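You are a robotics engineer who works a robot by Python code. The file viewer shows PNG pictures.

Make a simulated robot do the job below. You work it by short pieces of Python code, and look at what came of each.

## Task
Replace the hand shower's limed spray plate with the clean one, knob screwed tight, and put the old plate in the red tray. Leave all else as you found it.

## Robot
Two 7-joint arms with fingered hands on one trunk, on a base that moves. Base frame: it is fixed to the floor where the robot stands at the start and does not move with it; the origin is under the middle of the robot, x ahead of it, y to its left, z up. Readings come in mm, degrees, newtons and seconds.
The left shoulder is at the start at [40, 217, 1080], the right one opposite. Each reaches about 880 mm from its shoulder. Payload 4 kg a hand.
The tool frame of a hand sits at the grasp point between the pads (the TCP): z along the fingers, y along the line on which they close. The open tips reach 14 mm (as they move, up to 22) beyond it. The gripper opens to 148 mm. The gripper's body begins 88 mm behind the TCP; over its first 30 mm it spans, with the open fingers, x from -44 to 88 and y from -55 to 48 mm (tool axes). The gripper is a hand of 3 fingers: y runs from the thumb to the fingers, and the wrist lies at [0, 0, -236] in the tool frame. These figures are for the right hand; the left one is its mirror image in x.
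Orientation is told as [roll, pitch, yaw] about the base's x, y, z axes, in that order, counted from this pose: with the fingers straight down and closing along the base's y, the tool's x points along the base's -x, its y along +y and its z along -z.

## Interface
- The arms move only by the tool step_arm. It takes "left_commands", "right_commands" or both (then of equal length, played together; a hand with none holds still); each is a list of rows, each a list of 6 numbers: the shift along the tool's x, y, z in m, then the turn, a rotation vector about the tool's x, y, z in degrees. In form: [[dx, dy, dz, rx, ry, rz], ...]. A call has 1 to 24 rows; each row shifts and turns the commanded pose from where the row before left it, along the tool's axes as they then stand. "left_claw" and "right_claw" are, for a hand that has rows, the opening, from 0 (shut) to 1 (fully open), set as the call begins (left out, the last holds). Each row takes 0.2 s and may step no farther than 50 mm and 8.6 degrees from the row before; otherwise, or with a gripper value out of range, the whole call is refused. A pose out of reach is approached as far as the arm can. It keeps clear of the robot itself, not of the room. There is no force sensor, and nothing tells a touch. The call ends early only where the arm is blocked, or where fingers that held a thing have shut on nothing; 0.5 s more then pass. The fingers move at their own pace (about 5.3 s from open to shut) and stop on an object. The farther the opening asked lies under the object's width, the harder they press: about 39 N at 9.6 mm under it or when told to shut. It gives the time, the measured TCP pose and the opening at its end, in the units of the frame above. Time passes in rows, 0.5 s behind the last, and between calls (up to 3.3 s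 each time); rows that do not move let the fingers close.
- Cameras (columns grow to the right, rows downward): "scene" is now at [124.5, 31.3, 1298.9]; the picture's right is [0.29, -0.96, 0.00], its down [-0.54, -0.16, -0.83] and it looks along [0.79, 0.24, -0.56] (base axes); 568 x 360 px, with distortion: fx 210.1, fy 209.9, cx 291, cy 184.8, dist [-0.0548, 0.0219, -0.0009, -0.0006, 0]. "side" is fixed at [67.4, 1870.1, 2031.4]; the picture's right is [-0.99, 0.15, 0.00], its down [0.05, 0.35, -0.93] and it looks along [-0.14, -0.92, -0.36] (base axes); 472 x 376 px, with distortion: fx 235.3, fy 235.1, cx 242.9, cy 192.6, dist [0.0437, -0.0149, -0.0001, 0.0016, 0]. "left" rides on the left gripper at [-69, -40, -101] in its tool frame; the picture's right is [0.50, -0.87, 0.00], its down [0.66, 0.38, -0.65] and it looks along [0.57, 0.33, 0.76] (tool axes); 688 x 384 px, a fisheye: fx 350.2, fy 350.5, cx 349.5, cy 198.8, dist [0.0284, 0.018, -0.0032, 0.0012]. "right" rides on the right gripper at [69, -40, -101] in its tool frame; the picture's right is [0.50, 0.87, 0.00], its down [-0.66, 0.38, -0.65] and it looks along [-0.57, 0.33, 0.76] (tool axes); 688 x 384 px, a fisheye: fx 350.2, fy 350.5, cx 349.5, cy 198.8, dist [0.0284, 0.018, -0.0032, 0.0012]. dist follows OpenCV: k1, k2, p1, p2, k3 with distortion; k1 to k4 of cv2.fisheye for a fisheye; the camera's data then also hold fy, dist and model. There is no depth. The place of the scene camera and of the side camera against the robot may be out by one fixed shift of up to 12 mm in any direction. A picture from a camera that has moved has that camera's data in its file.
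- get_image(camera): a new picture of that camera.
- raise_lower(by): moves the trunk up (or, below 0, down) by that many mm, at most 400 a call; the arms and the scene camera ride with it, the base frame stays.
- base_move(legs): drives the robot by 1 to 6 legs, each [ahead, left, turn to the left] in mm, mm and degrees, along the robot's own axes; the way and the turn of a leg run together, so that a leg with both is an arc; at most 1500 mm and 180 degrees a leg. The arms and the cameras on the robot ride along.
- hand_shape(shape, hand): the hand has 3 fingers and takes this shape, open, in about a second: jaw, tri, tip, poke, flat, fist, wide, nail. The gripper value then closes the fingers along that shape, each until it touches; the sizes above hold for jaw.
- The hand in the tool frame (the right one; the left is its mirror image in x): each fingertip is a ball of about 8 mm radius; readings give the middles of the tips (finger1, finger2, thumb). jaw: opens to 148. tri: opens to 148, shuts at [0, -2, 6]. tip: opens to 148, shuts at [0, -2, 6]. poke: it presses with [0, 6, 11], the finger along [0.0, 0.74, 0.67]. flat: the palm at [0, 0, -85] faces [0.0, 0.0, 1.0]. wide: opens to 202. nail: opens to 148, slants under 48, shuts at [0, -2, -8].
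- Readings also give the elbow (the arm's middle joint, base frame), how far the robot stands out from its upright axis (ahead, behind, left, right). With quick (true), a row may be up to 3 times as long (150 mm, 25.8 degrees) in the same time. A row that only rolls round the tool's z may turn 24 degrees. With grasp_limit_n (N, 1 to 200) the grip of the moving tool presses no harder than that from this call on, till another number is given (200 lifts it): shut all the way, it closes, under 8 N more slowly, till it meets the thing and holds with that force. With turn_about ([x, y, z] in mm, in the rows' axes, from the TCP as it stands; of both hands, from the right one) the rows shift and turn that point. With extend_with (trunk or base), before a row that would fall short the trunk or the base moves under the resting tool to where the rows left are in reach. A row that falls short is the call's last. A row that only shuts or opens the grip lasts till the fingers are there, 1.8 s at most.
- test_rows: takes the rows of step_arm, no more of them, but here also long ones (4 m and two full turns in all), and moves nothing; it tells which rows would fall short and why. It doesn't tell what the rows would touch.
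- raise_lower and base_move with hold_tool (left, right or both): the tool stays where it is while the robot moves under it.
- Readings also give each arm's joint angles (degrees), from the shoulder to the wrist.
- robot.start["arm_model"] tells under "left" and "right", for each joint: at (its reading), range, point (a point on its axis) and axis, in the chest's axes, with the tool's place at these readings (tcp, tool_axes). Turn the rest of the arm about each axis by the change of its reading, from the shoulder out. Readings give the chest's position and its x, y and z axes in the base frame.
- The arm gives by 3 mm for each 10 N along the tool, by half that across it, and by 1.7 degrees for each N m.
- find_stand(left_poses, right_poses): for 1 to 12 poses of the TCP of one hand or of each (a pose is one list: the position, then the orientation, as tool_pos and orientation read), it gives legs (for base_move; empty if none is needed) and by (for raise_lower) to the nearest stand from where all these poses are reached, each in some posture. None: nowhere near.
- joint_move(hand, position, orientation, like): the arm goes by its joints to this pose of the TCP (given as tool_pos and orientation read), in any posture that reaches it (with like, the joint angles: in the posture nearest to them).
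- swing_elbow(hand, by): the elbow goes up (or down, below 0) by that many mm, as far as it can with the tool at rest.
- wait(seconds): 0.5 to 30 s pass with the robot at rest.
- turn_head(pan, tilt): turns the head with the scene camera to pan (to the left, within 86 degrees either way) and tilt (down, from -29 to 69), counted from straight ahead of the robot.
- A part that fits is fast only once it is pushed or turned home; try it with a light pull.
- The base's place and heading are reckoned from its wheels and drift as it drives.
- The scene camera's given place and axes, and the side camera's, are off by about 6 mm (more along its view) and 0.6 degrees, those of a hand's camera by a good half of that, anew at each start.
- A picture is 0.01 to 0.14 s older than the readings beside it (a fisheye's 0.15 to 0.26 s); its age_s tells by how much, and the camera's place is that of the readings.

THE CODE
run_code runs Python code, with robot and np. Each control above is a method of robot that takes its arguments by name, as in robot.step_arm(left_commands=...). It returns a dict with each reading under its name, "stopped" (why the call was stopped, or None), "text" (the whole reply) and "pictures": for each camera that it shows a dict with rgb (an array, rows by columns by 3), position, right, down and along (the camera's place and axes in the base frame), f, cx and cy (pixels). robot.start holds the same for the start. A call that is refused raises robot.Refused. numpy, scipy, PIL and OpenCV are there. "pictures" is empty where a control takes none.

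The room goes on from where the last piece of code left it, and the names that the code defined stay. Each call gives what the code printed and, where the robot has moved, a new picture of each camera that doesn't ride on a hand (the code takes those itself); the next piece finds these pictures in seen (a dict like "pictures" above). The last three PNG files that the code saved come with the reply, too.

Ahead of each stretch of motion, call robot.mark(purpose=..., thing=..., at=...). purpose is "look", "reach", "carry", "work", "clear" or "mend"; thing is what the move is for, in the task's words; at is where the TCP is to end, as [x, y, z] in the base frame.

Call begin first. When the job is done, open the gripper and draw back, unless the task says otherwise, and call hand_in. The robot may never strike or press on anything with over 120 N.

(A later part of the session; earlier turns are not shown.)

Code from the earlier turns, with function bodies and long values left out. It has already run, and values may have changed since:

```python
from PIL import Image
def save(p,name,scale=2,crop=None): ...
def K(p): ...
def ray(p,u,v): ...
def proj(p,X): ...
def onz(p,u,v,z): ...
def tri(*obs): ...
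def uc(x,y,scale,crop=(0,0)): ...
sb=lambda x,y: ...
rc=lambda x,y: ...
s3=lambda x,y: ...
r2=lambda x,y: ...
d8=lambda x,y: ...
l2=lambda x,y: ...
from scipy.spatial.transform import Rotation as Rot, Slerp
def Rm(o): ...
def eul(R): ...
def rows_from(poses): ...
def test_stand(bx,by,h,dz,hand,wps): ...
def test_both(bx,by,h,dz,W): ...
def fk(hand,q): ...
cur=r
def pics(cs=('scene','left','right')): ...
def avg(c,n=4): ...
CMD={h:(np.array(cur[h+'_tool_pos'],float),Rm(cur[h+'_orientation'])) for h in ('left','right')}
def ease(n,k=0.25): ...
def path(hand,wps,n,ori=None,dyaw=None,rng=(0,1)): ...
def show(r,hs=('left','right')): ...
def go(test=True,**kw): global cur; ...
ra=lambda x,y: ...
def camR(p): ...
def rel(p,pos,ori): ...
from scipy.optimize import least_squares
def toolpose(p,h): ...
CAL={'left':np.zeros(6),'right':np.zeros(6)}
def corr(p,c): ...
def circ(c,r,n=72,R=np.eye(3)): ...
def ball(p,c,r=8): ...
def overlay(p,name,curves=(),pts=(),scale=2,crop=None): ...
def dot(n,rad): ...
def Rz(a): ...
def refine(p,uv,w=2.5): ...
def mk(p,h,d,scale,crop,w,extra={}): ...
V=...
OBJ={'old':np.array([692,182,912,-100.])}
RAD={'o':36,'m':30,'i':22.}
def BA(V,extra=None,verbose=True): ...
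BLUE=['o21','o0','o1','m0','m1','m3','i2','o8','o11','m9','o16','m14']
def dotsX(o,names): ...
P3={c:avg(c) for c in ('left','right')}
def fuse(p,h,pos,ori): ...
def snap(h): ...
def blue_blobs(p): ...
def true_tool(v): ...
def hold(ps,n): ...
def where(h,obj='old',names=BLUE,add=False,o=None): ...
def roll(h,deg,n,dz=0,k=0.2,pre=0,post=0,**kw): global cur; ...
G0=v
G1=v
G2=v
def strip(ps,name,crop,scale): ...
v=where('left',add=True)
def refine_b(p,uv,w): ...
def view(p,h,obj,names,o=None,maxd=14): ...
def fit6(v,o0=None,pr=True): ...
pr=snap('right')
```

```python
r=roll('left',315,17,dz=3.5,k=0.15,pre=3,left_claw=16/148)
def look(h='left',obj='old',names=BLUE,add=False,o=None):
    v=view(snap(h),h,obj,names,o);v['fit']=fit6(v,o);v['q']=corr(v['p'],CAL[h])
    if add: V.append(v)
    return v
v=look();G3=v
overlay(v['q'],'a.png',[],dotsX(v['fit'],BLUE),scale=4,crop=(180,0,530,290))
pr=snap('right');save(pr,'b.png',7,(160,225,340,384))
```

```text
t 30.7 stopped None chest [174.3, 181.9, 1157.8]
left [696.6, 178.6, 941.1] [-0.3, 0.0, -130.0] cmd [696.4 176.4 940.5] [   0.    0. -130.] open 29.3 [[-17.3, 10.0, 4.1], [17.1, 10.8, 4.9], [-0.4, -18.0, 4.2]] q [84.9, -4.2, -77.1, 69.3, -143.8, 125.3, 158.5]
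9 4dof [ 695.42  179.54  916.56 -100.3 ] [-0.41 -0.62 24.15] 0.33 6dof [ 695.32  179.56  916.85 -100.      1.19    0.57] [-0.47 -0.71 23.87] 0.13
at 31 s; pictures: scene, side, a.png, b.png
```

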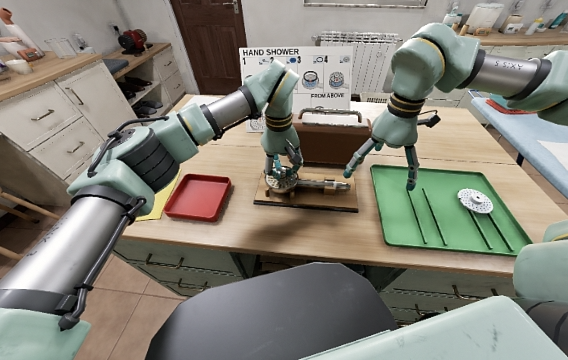

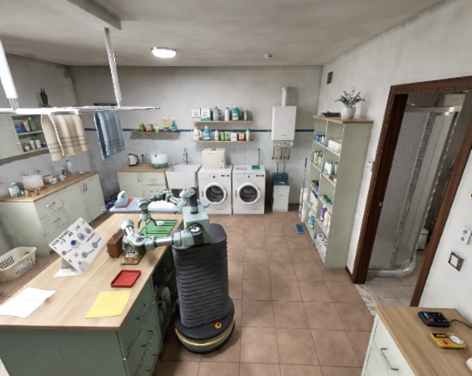

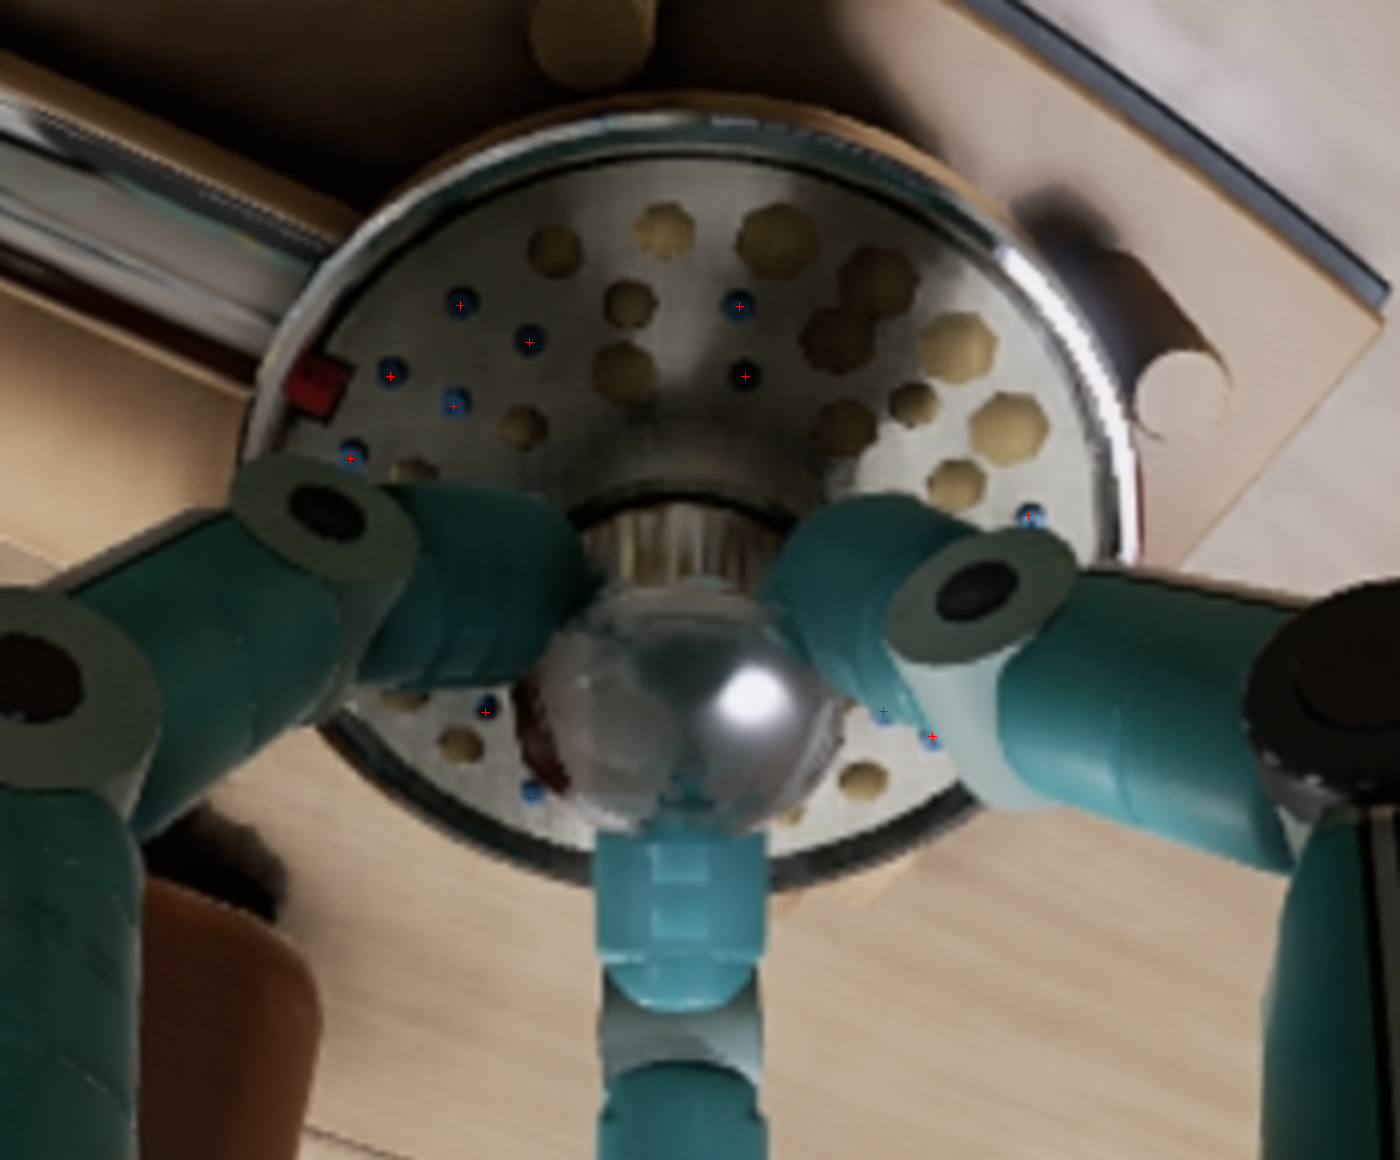

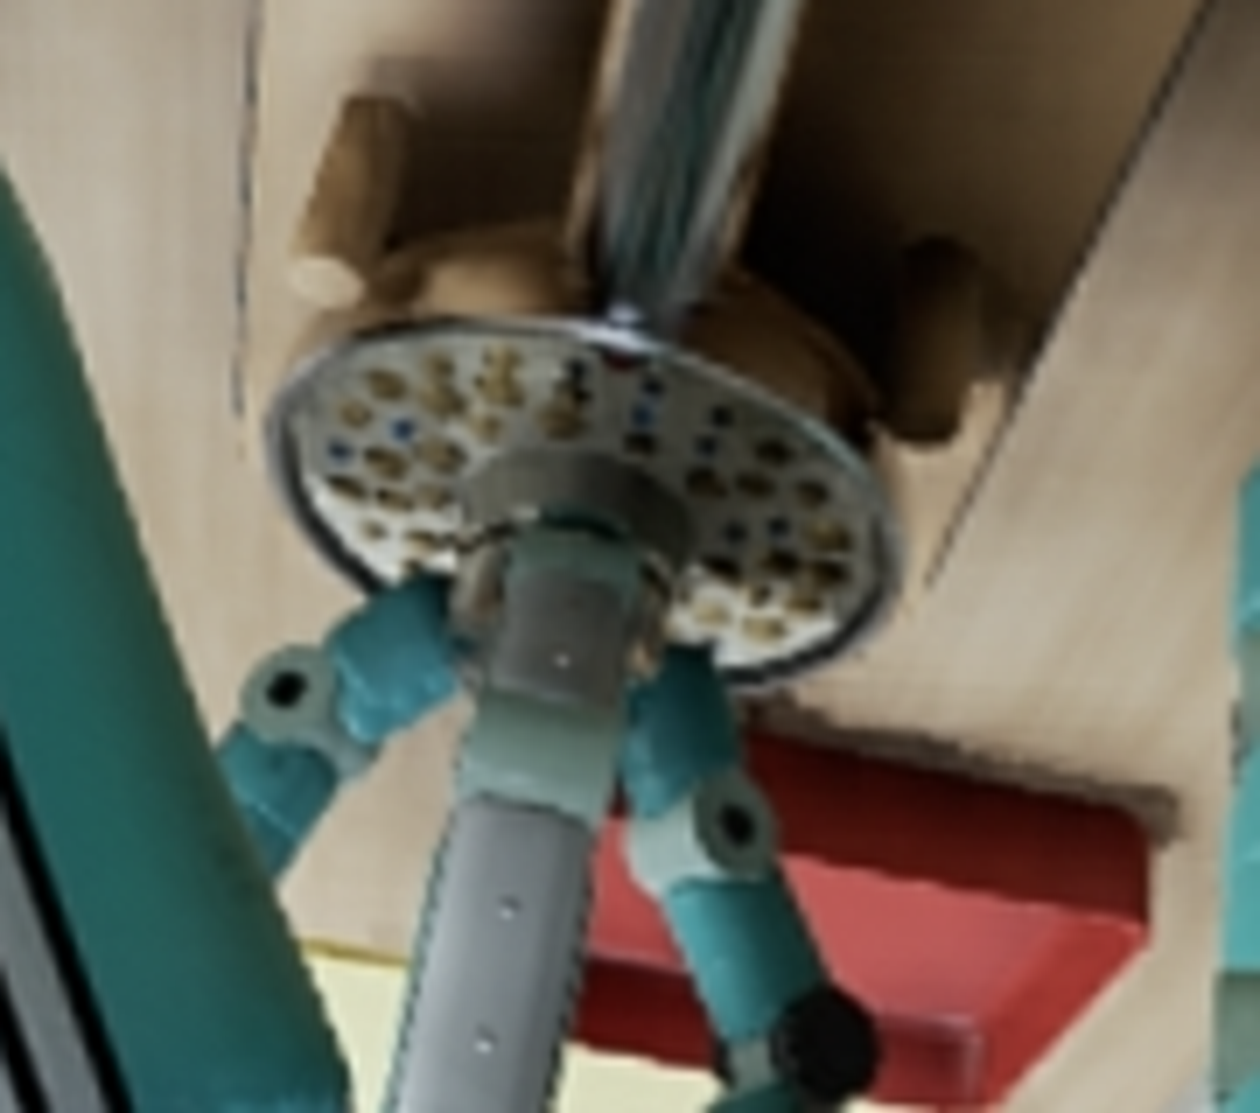

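```python
def rows_go(h,rows,**kw):
    global cur
    rows=[[float(x) for x in r] for r in rows]
    t=robot.test_rows(**{h+'_commands':rows})['text']
    if 'every row is in reach' not in t: print(t); raise RuntimeError('reach')
    cur=robot.step_arm(**{h+'_commands':rows},**kw);p,R=CMD[h]
    for r in rows: p=p+R@np.array(r[:3])*1000;R=R@Rot.from_rotvec(r[3:],degrees=True).as_matrix()
    CMD[h]=(p,R);show(cur,[h]);return cur
def rollrows(deg,n,dz=0,k=0.15): return [[0,0,-dz*x/1000,0,0,-deg*x] for x in np.diff(np.r_[0,ease(n,k)])]
def shiftrow(h,d): return [list(CMD[h][1].T@np.array(d)/1000)+[0,0,0]]
Z=[[0]*6]
r=rows_go('left',shiftrow('left',[-1,-0.3,-2.7])+Z*3+rollrows(-315,17),left_claw=42/148)
v=look(add=True)
overlay(v['q'],'a.png',[],dotsX(v['fit'],BLUE),scale=4,crop=(180,0,530,290))
pr2=snap('right');strip([P3['right'],pr2],'c.png',(215,270,275,330),12)
```

```text
t 35.4 stopped None chest [174.0, 182.0, 1157.3]
left [695.4, 178.2, 938.1] [-0.4, -0.2, -84.9] cmd [695.4 176.1 937.8] [  0.   0. -85.] open 41.5 [[-24.7, 13.4, 6.5], [25.3, 14.6, 6.1], [-0.4, -29.4, 6.8]] q [101.0, -4.2, -104.7, 69.7, -102.6, 95.0, -142.1]
8 4dof [ 693.85  177.59  912.03 -101.05] [-0.87 -0.62 26.38] 0.17 6dof [ 693.84  177.53  912.25 -101.1    -0.09   -0.42] [-0.93 -0.64 26.16] 0.16
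at 35 s; pictures: scene, side, a.png, c.png
```

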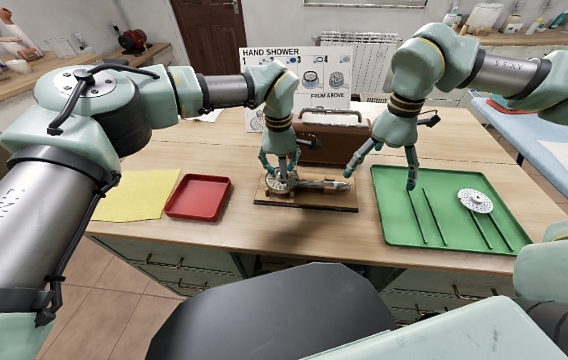

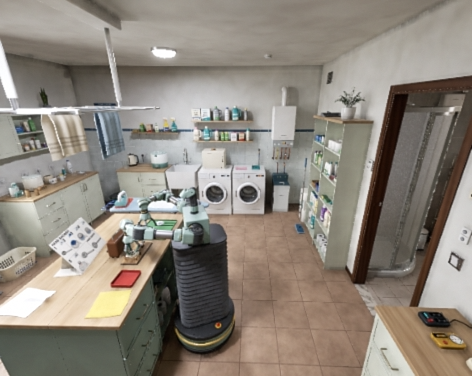

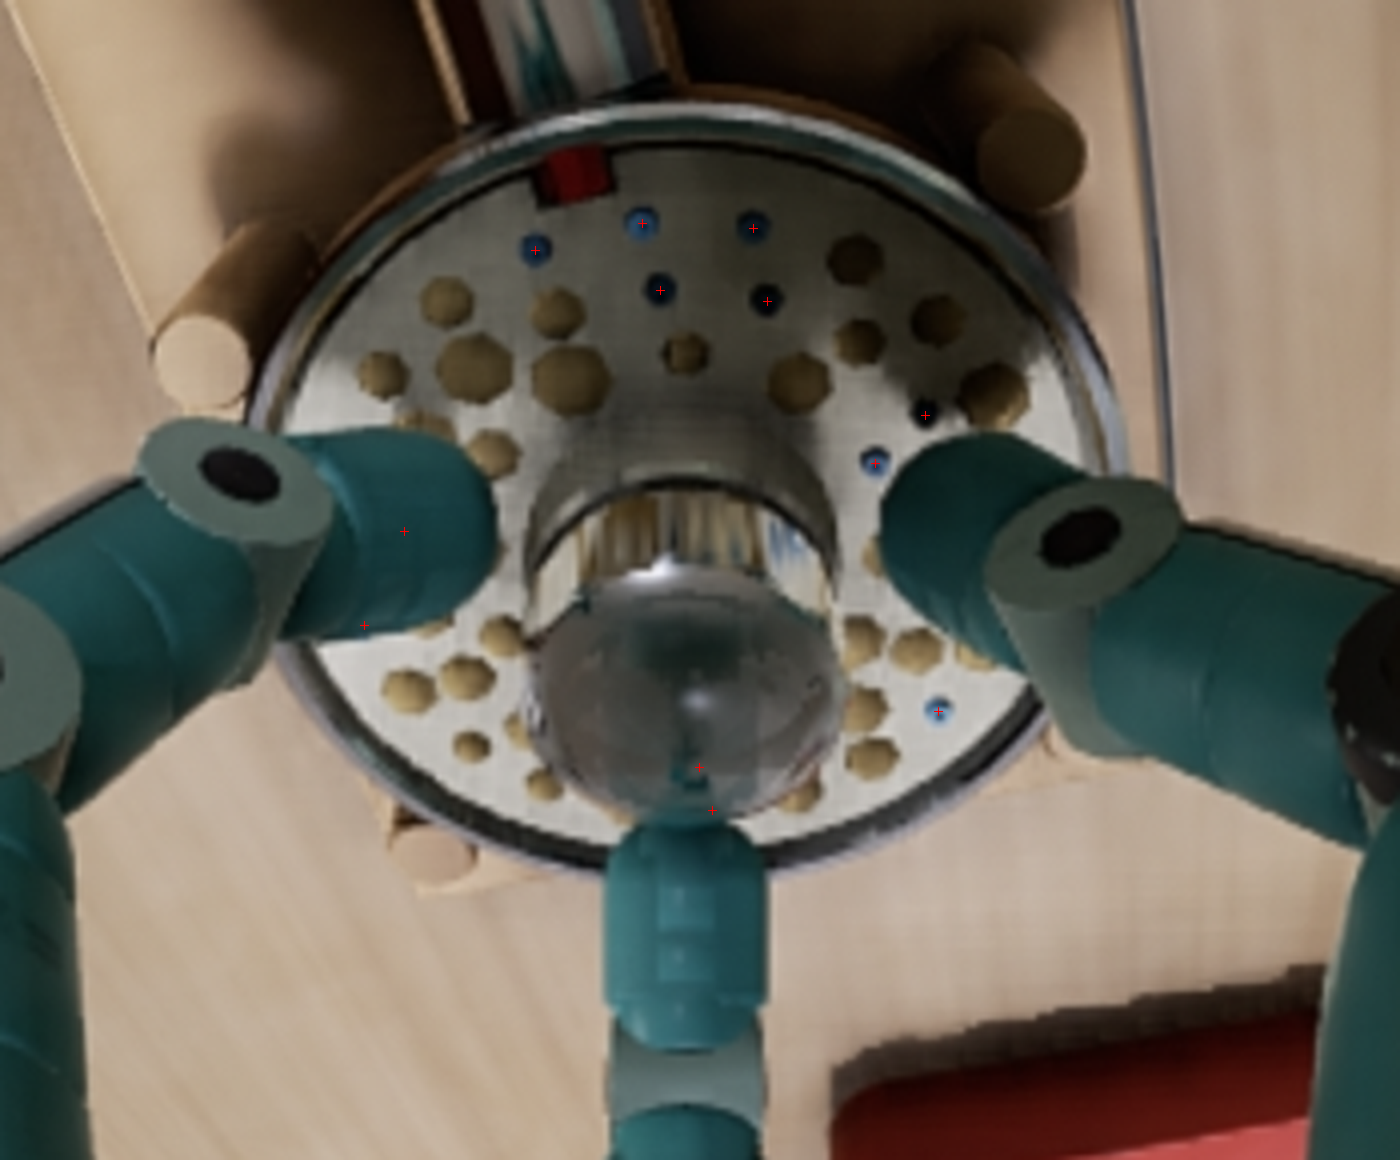

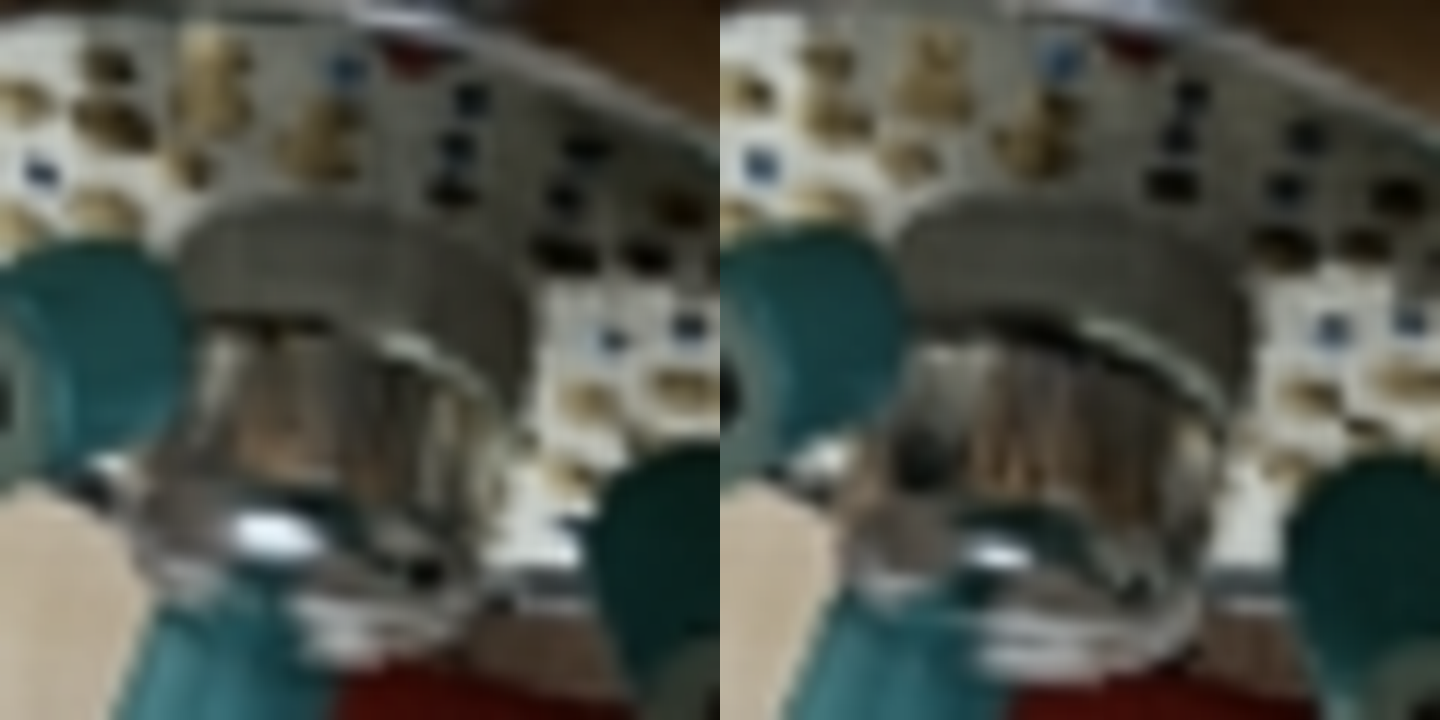

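```python
r=rows_go('left',shiftrow('left',[-0.5,0,0])+Z*2+rollrows(315,17,2.5),left_claw=16/148,grasp_limit_n=25)
v=look();G4=v
overlay(v['q'],'a.png',[],dotsX(v['fit'],BLUE),scale=4,crop=(180,0,530,290))
pr=snap('right');save(pr,'b.png',7,(160,225,340,384))
```

```text
t 40.5 stopped None chest [174.6, 181.8, 1157.4]
left [693.9, 178.7, 941.2] [-0.2, -0.1, -130.3] cmd [694.9 176.1 940.3] [   0.    0. -130.] open 27.3 [[-16.8, 10.0, 6.0], [17.5, 10.0, 4.9], [-0.4, -19.2, 3.7]] q [85.0, -4.0, -77.1, 69.9, -143.5, 125.2, 158.8]
10 4dof [693.45 178.93 915.61 -99.87] [-0.52 -0.5  25.13] 0.23 6dof [693.58 178.95 915.53 -99.78   0.59  -0.57] [-0.42 -0.41 25.22] 0.15
at 40 s; pictures: scene, side, a.png, b.png
```

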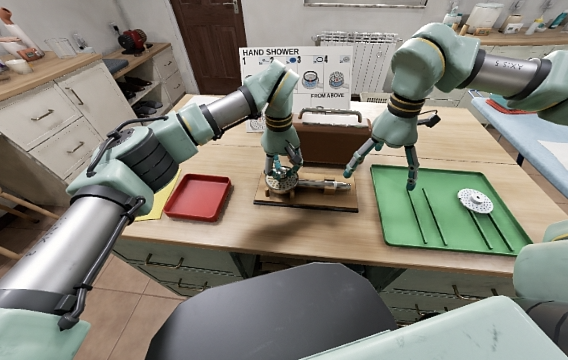

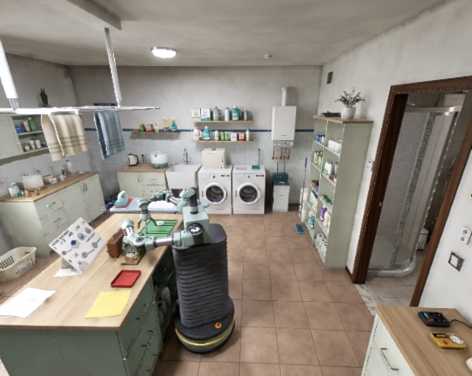

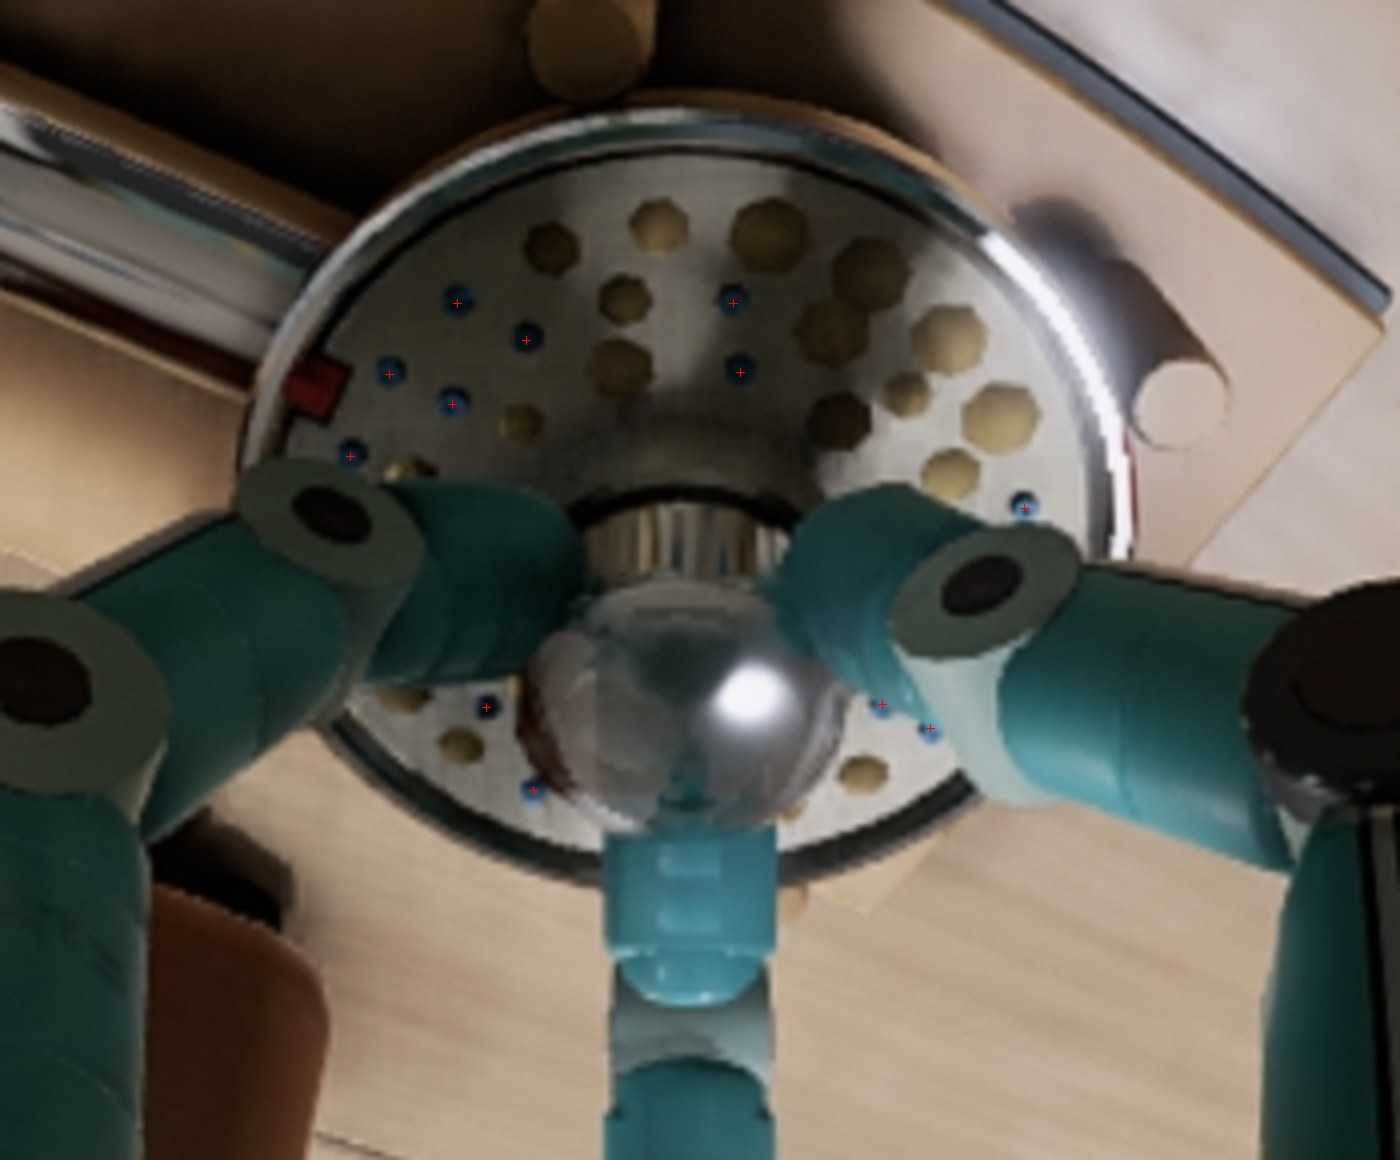

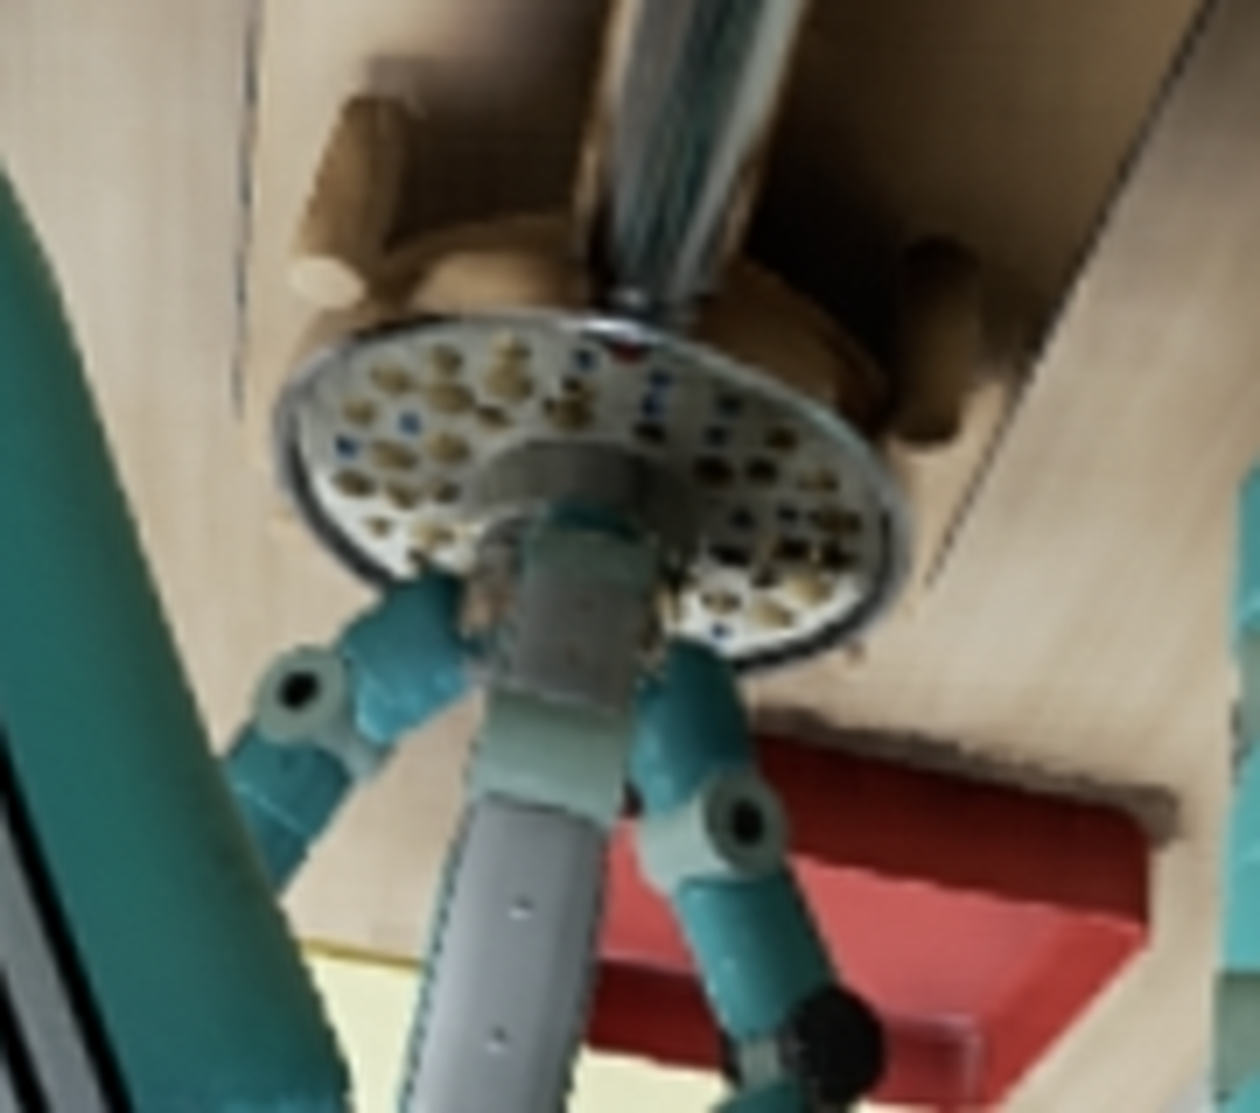

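```python
r=rows_go('left',shiftrow('left',[0,0,-1.6])+Z*2+rollrows(-315,17),left_claw=42/148)
v=look(add=True);pr2=snap('right');strip([P3['right'],pr2],'c.png',(215,270,275,330),12)
r=rows_go('left',Z*2+rollrows(315,17,2.0),left_claw=16/148)
v=look();G5=v
overlay(v['q'],'a.png',[],dotsX(v['fit'],BLUE),scale=3,crop=(180,0,530,290))
pr=snap('right');strip([pr2,pr],'b.png',(190,245,310,345),6)
```

```text
t 45.1 stopped None chest [173.6, 183.2, 1157.6]
left [692.6, 176.5, 939.4] [-0.1, 0.1, -85.0] cmd [694.9 176.1 938.7] [  0.   0. -85.] open 43.1 [[-25.4, 13.4, 4.9], [24.7, 14.6, 5.9], [0.1, -28.3, 6.0]] q [101.7, -4.5, -105.5, 69.9, -101.8, 94.6, -141.7]
8 4dof [ 692.99  176.42  912.89 -100.67] [-1.03  0.37 26.43] 0.19 6dof [ 693.    176.49  912.68 -100.62    0.13    0.31] [-0.96  0.4  26.64] 0.18
t 50.2 stopped None chest [173.8, 183.2, 1157.7]
left [694.2, 177.3, 940.5] [-0.1, -0.1, -130.0] cmd [694.9 176.1 940.7] [   0.    0. -130.] open 27.6 [[-16.0, 10.5, 3.5], [18.4, 9.3, 5.1], [-0.2, -18.1, 3.8]] q [85.3, -3.9, -77.6, 70.2, -142.6, 124.5, 159.6]
9 4dof [ 693.22  178.33  914.68 -100.05] [-0.59 -0.46 25.81] 0.14 6dof [693.29 178.35 914.63 -99.98   0.34  -0.2 ] [-0.54 -0.42 25.85] 0.11
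at 50 s; pictures: scene, side, c.png, a.png, b.png
```

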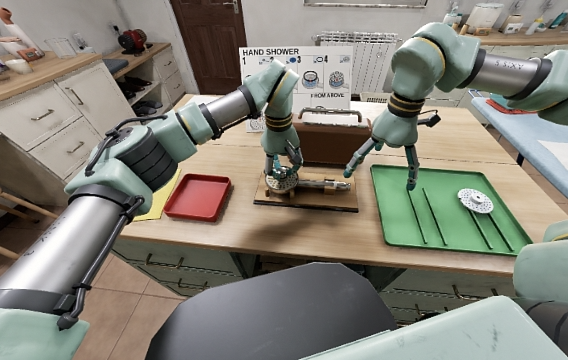

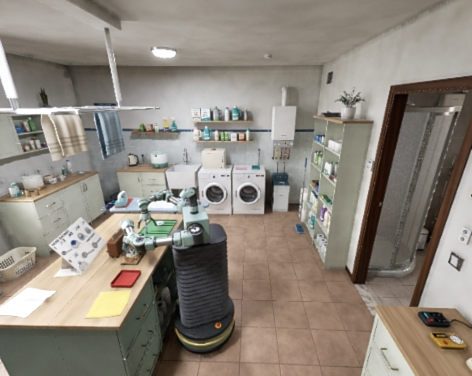

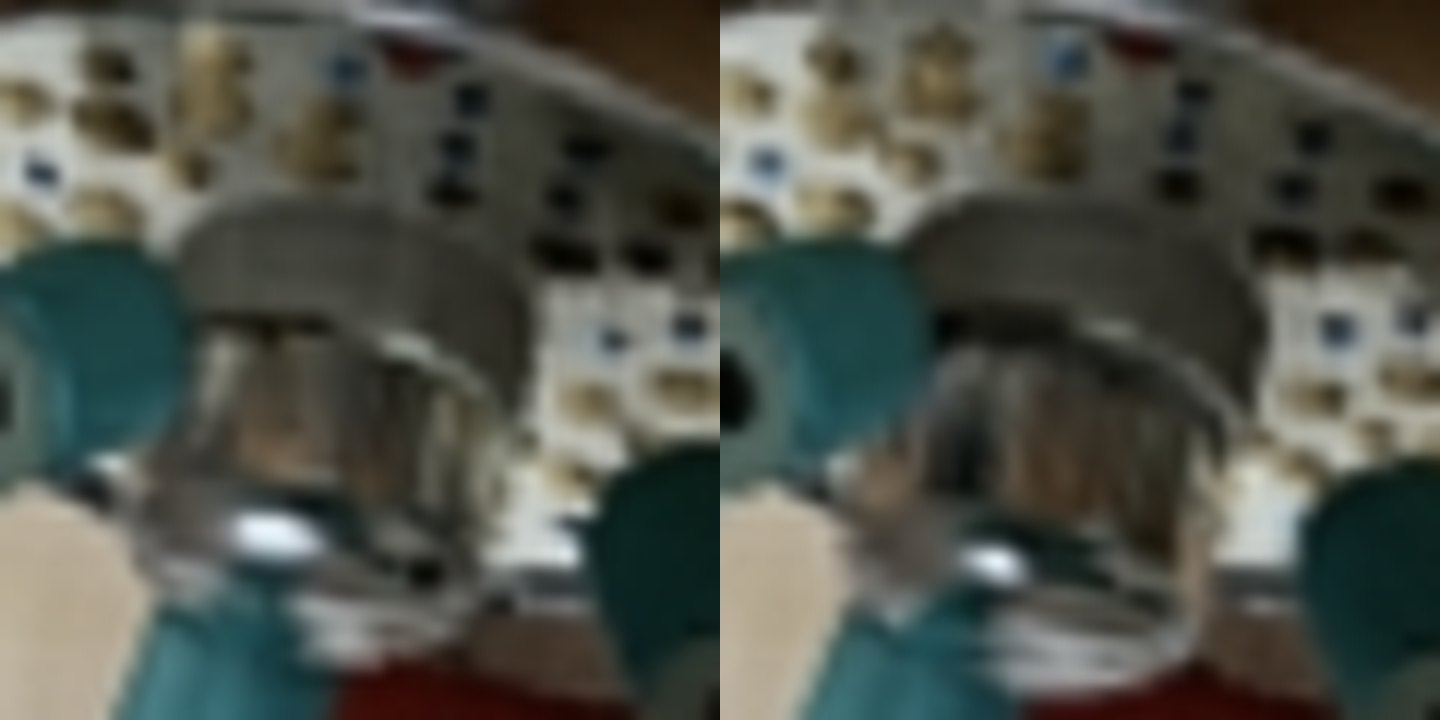

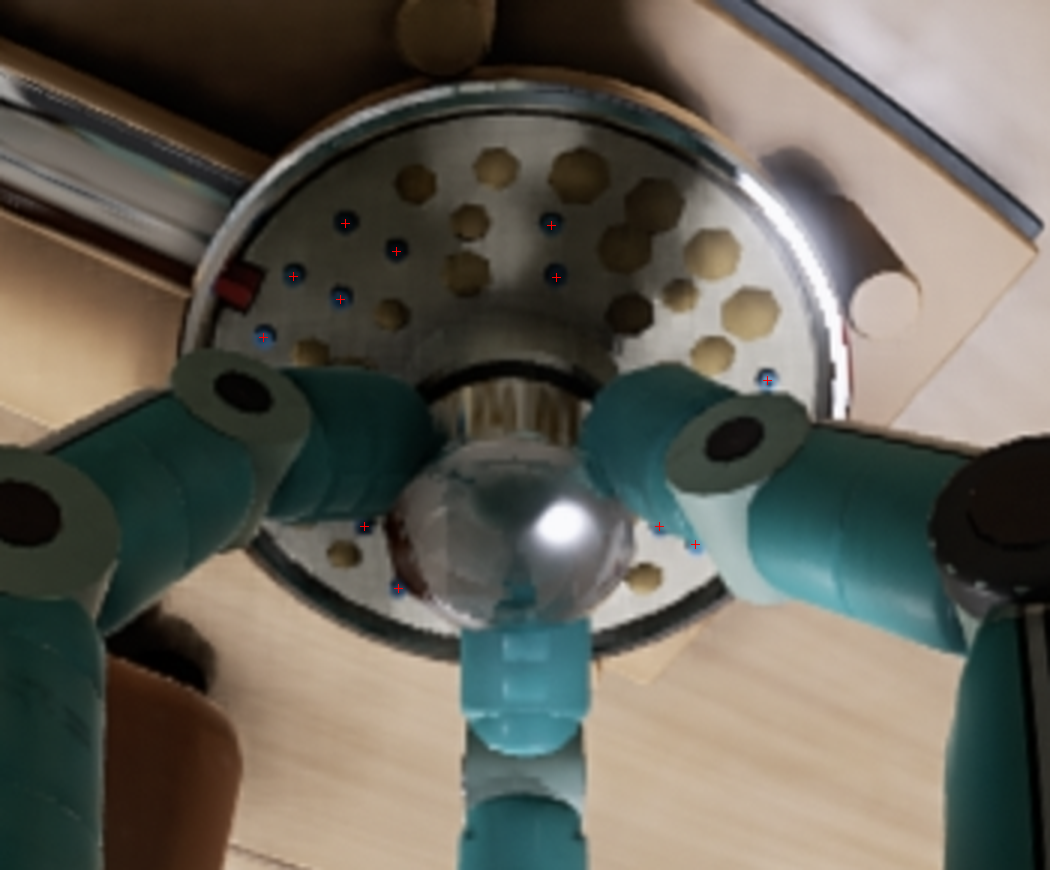

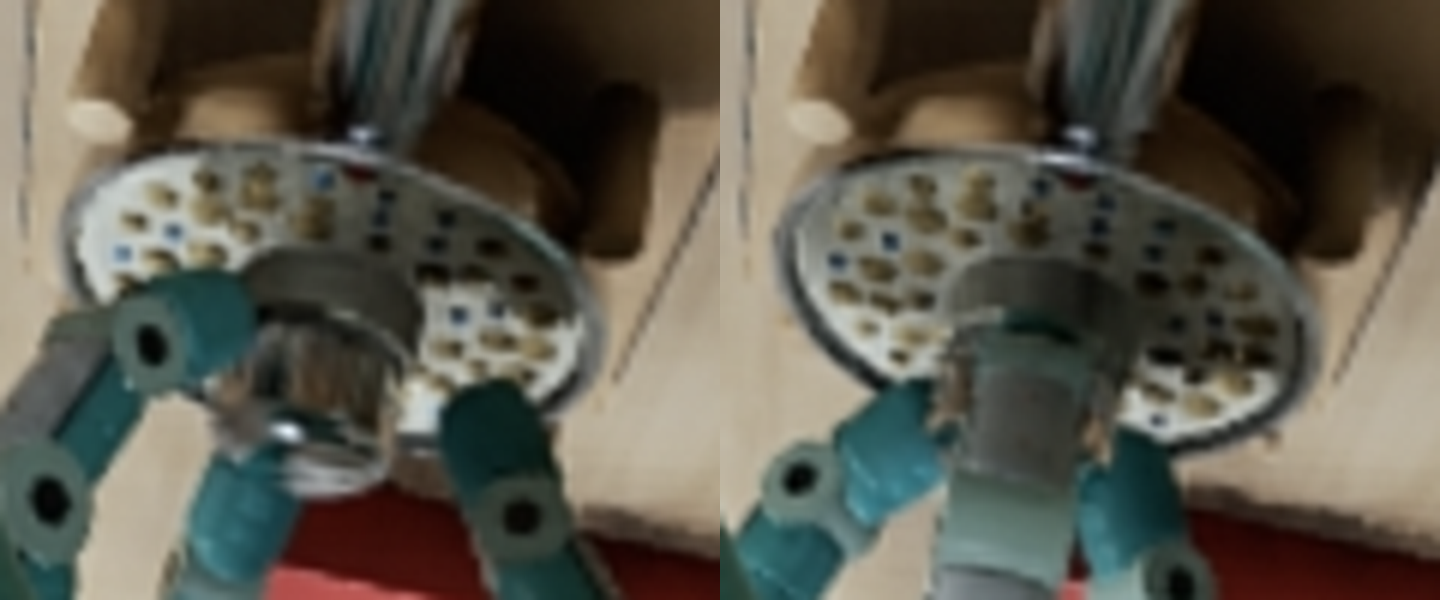

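```python
def stroke_up():
    global pr2,pr
    r=rows_go('left',shiftrow('left',[0.3,0.3,-1.1])+Z*2+rollrows(-315,17),left_claw=42/148)
    v=look(add=True);pr2=snap('right');strip([P3['right'],pr2],'c.png',(215,270,275,335),10)
    assert r['stopped'] is None and np.hypot(*(v['fit'][:2]-toolpose(v['p'],'left')[0][:2]))<2.5
    r=rows_go('left',Z*2+rollrows(315,17,2.0),left_claw=16/148)
    v=look()
    overlay(v['q'],'a.png',[],dotsX(v['fit'],BLUE),scale=3,crop=(180,0,530,290))
    pr=snap('right');strip([pr2,pr],'b.png',(190,245,310,345),6)
    return v
G6=stroke_up()
```

```text
t 54.7 stopped None chest [173.3, 183.3, 1157.2]
left [695.0, 177.3, 938.9] [-0.4, 0.1, -85.2] cmd [695.2 176.4 939.6] [  0.   0. -85.] open 42.2 [[-24.4, 14.2, 5.7], [24.5, 14.9, 5.2], [0.1, -27.4, 6.3]] q [101.9, -4.7, -106.0, 69.3, -100.9, 94.2, -142.3]
7 4dof [ 693.01  177.49  912.62 -101.12] [-0.51 -1.25 27.17] 0.18 6dof [ 693.02  177.56  912.71 -101.11    0.22   -0.68] [-0.45 -1.23 27.08] 0.17
t 59.8 stopped None chest [174.1, 183.6, 1154.9]
left [692.9, 178.2, 941.1] [0.0, -0.2, -129.9] cmd [695.2 176.4 941.6] [   0.    0. -130.] open 28.0 [[-15.8, 8.6, 5.0], [17.6, 8.9, 4.1], [0.0, -18.4, 5.1]] q [86.1, -3.7, -78.5, 70.2, -140.7, 123.4, 160.3]
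9 4dof [691.68 178.21 913.09 -99.31] [-0.44 -0.82 27.9 ] 0.26 6dof [691.76 178.21 913.06 -99.46  -0.43  -0.81] [-0.39 -0.76 27.93] 0.13
at 60 s; pictures: scene, side, c.png, a.png, b.png
```

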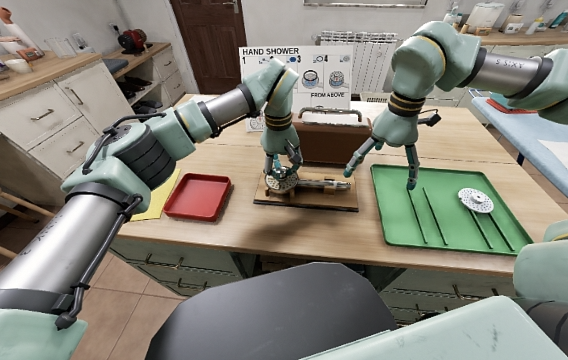

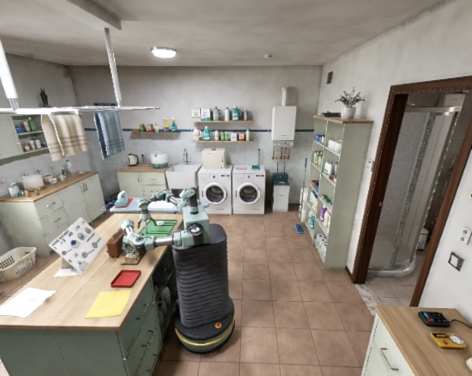

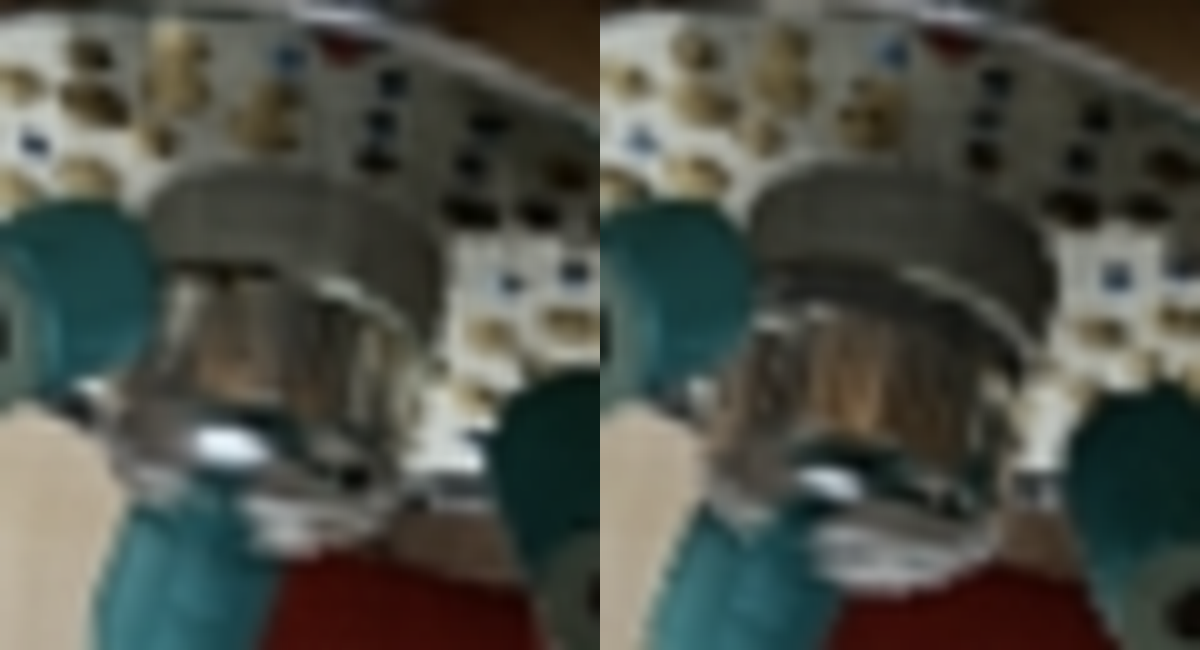

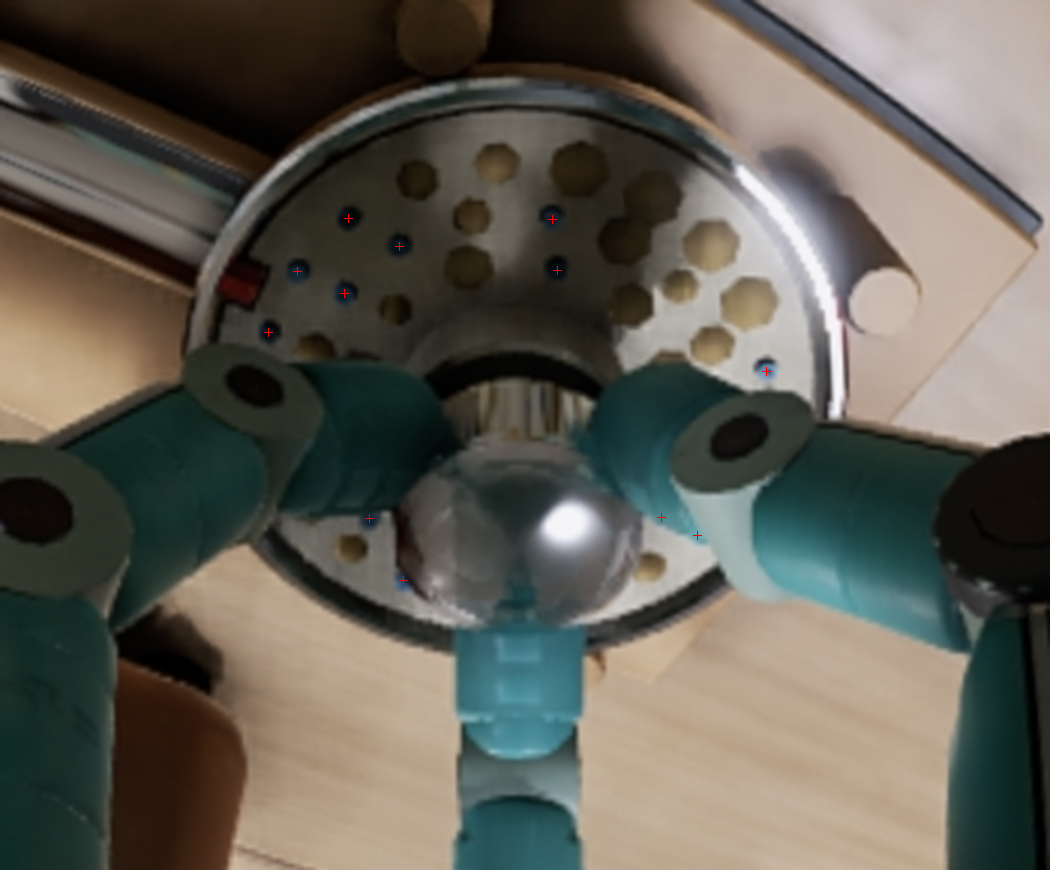

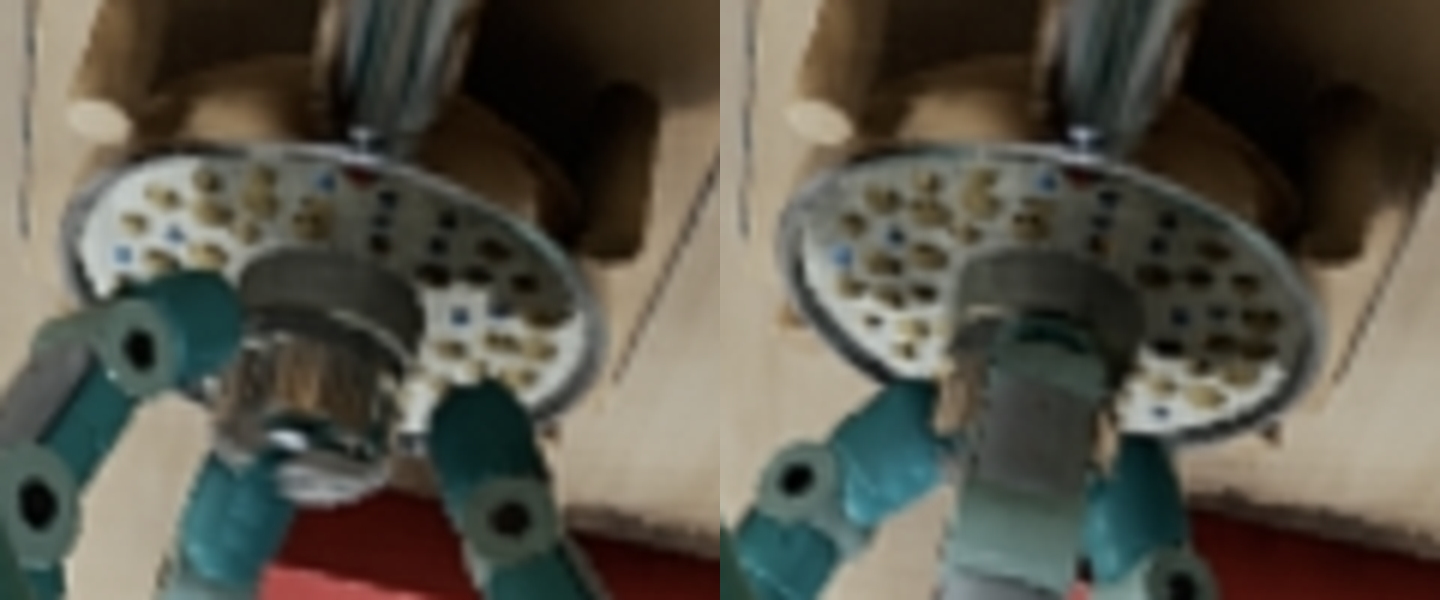

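```python
KN_CMD=CMD['left']
robot.mark(purpose='carry',thing='knob (lift off and hold aside)',at=[560,640,1040])
r=rows_go('left',[[0,0,-0.002,0,0,0],[0,0,-0.003,0,0,0],[0,0,-0.003,0,0,0]])
v=look();G7=v
overlay(v['q'],'a.png',[],dotsX(v['fit'],BLUE),scale=3,crop=(180,0,530,290))
pr3=snap('right');strip([pr,pr3],'b.png',(190,245,310,345),6)
```

```text
t 60.8 stopped None chest [173.8, 183.7, 1154.9]
left [692.2, 178.3, 948.6] [0.0, -0.2, -130.0] cmd [695.2 176.4 949.6] [   0.    0. -130.] open 28.0 [[-15.8, 8.6, 5.0], [17.6, 8.9, 4.1], [0.0, -18.4, 5.1]] q [87.0, -3.9, -78.5, 69.9, -140.3, 124.0, 160.0]
8 4dof [691.68 179.49 913.3  -99.86] [ 0.64 -1.86 35.21] 0.08 6dof [691.64 179.47 913.24 -99.95  -0.33   0.4 ] [ 0.6  -1.87 35.27] 0.06
at 61 s; pictures: scene, side, a.png, b.png
```

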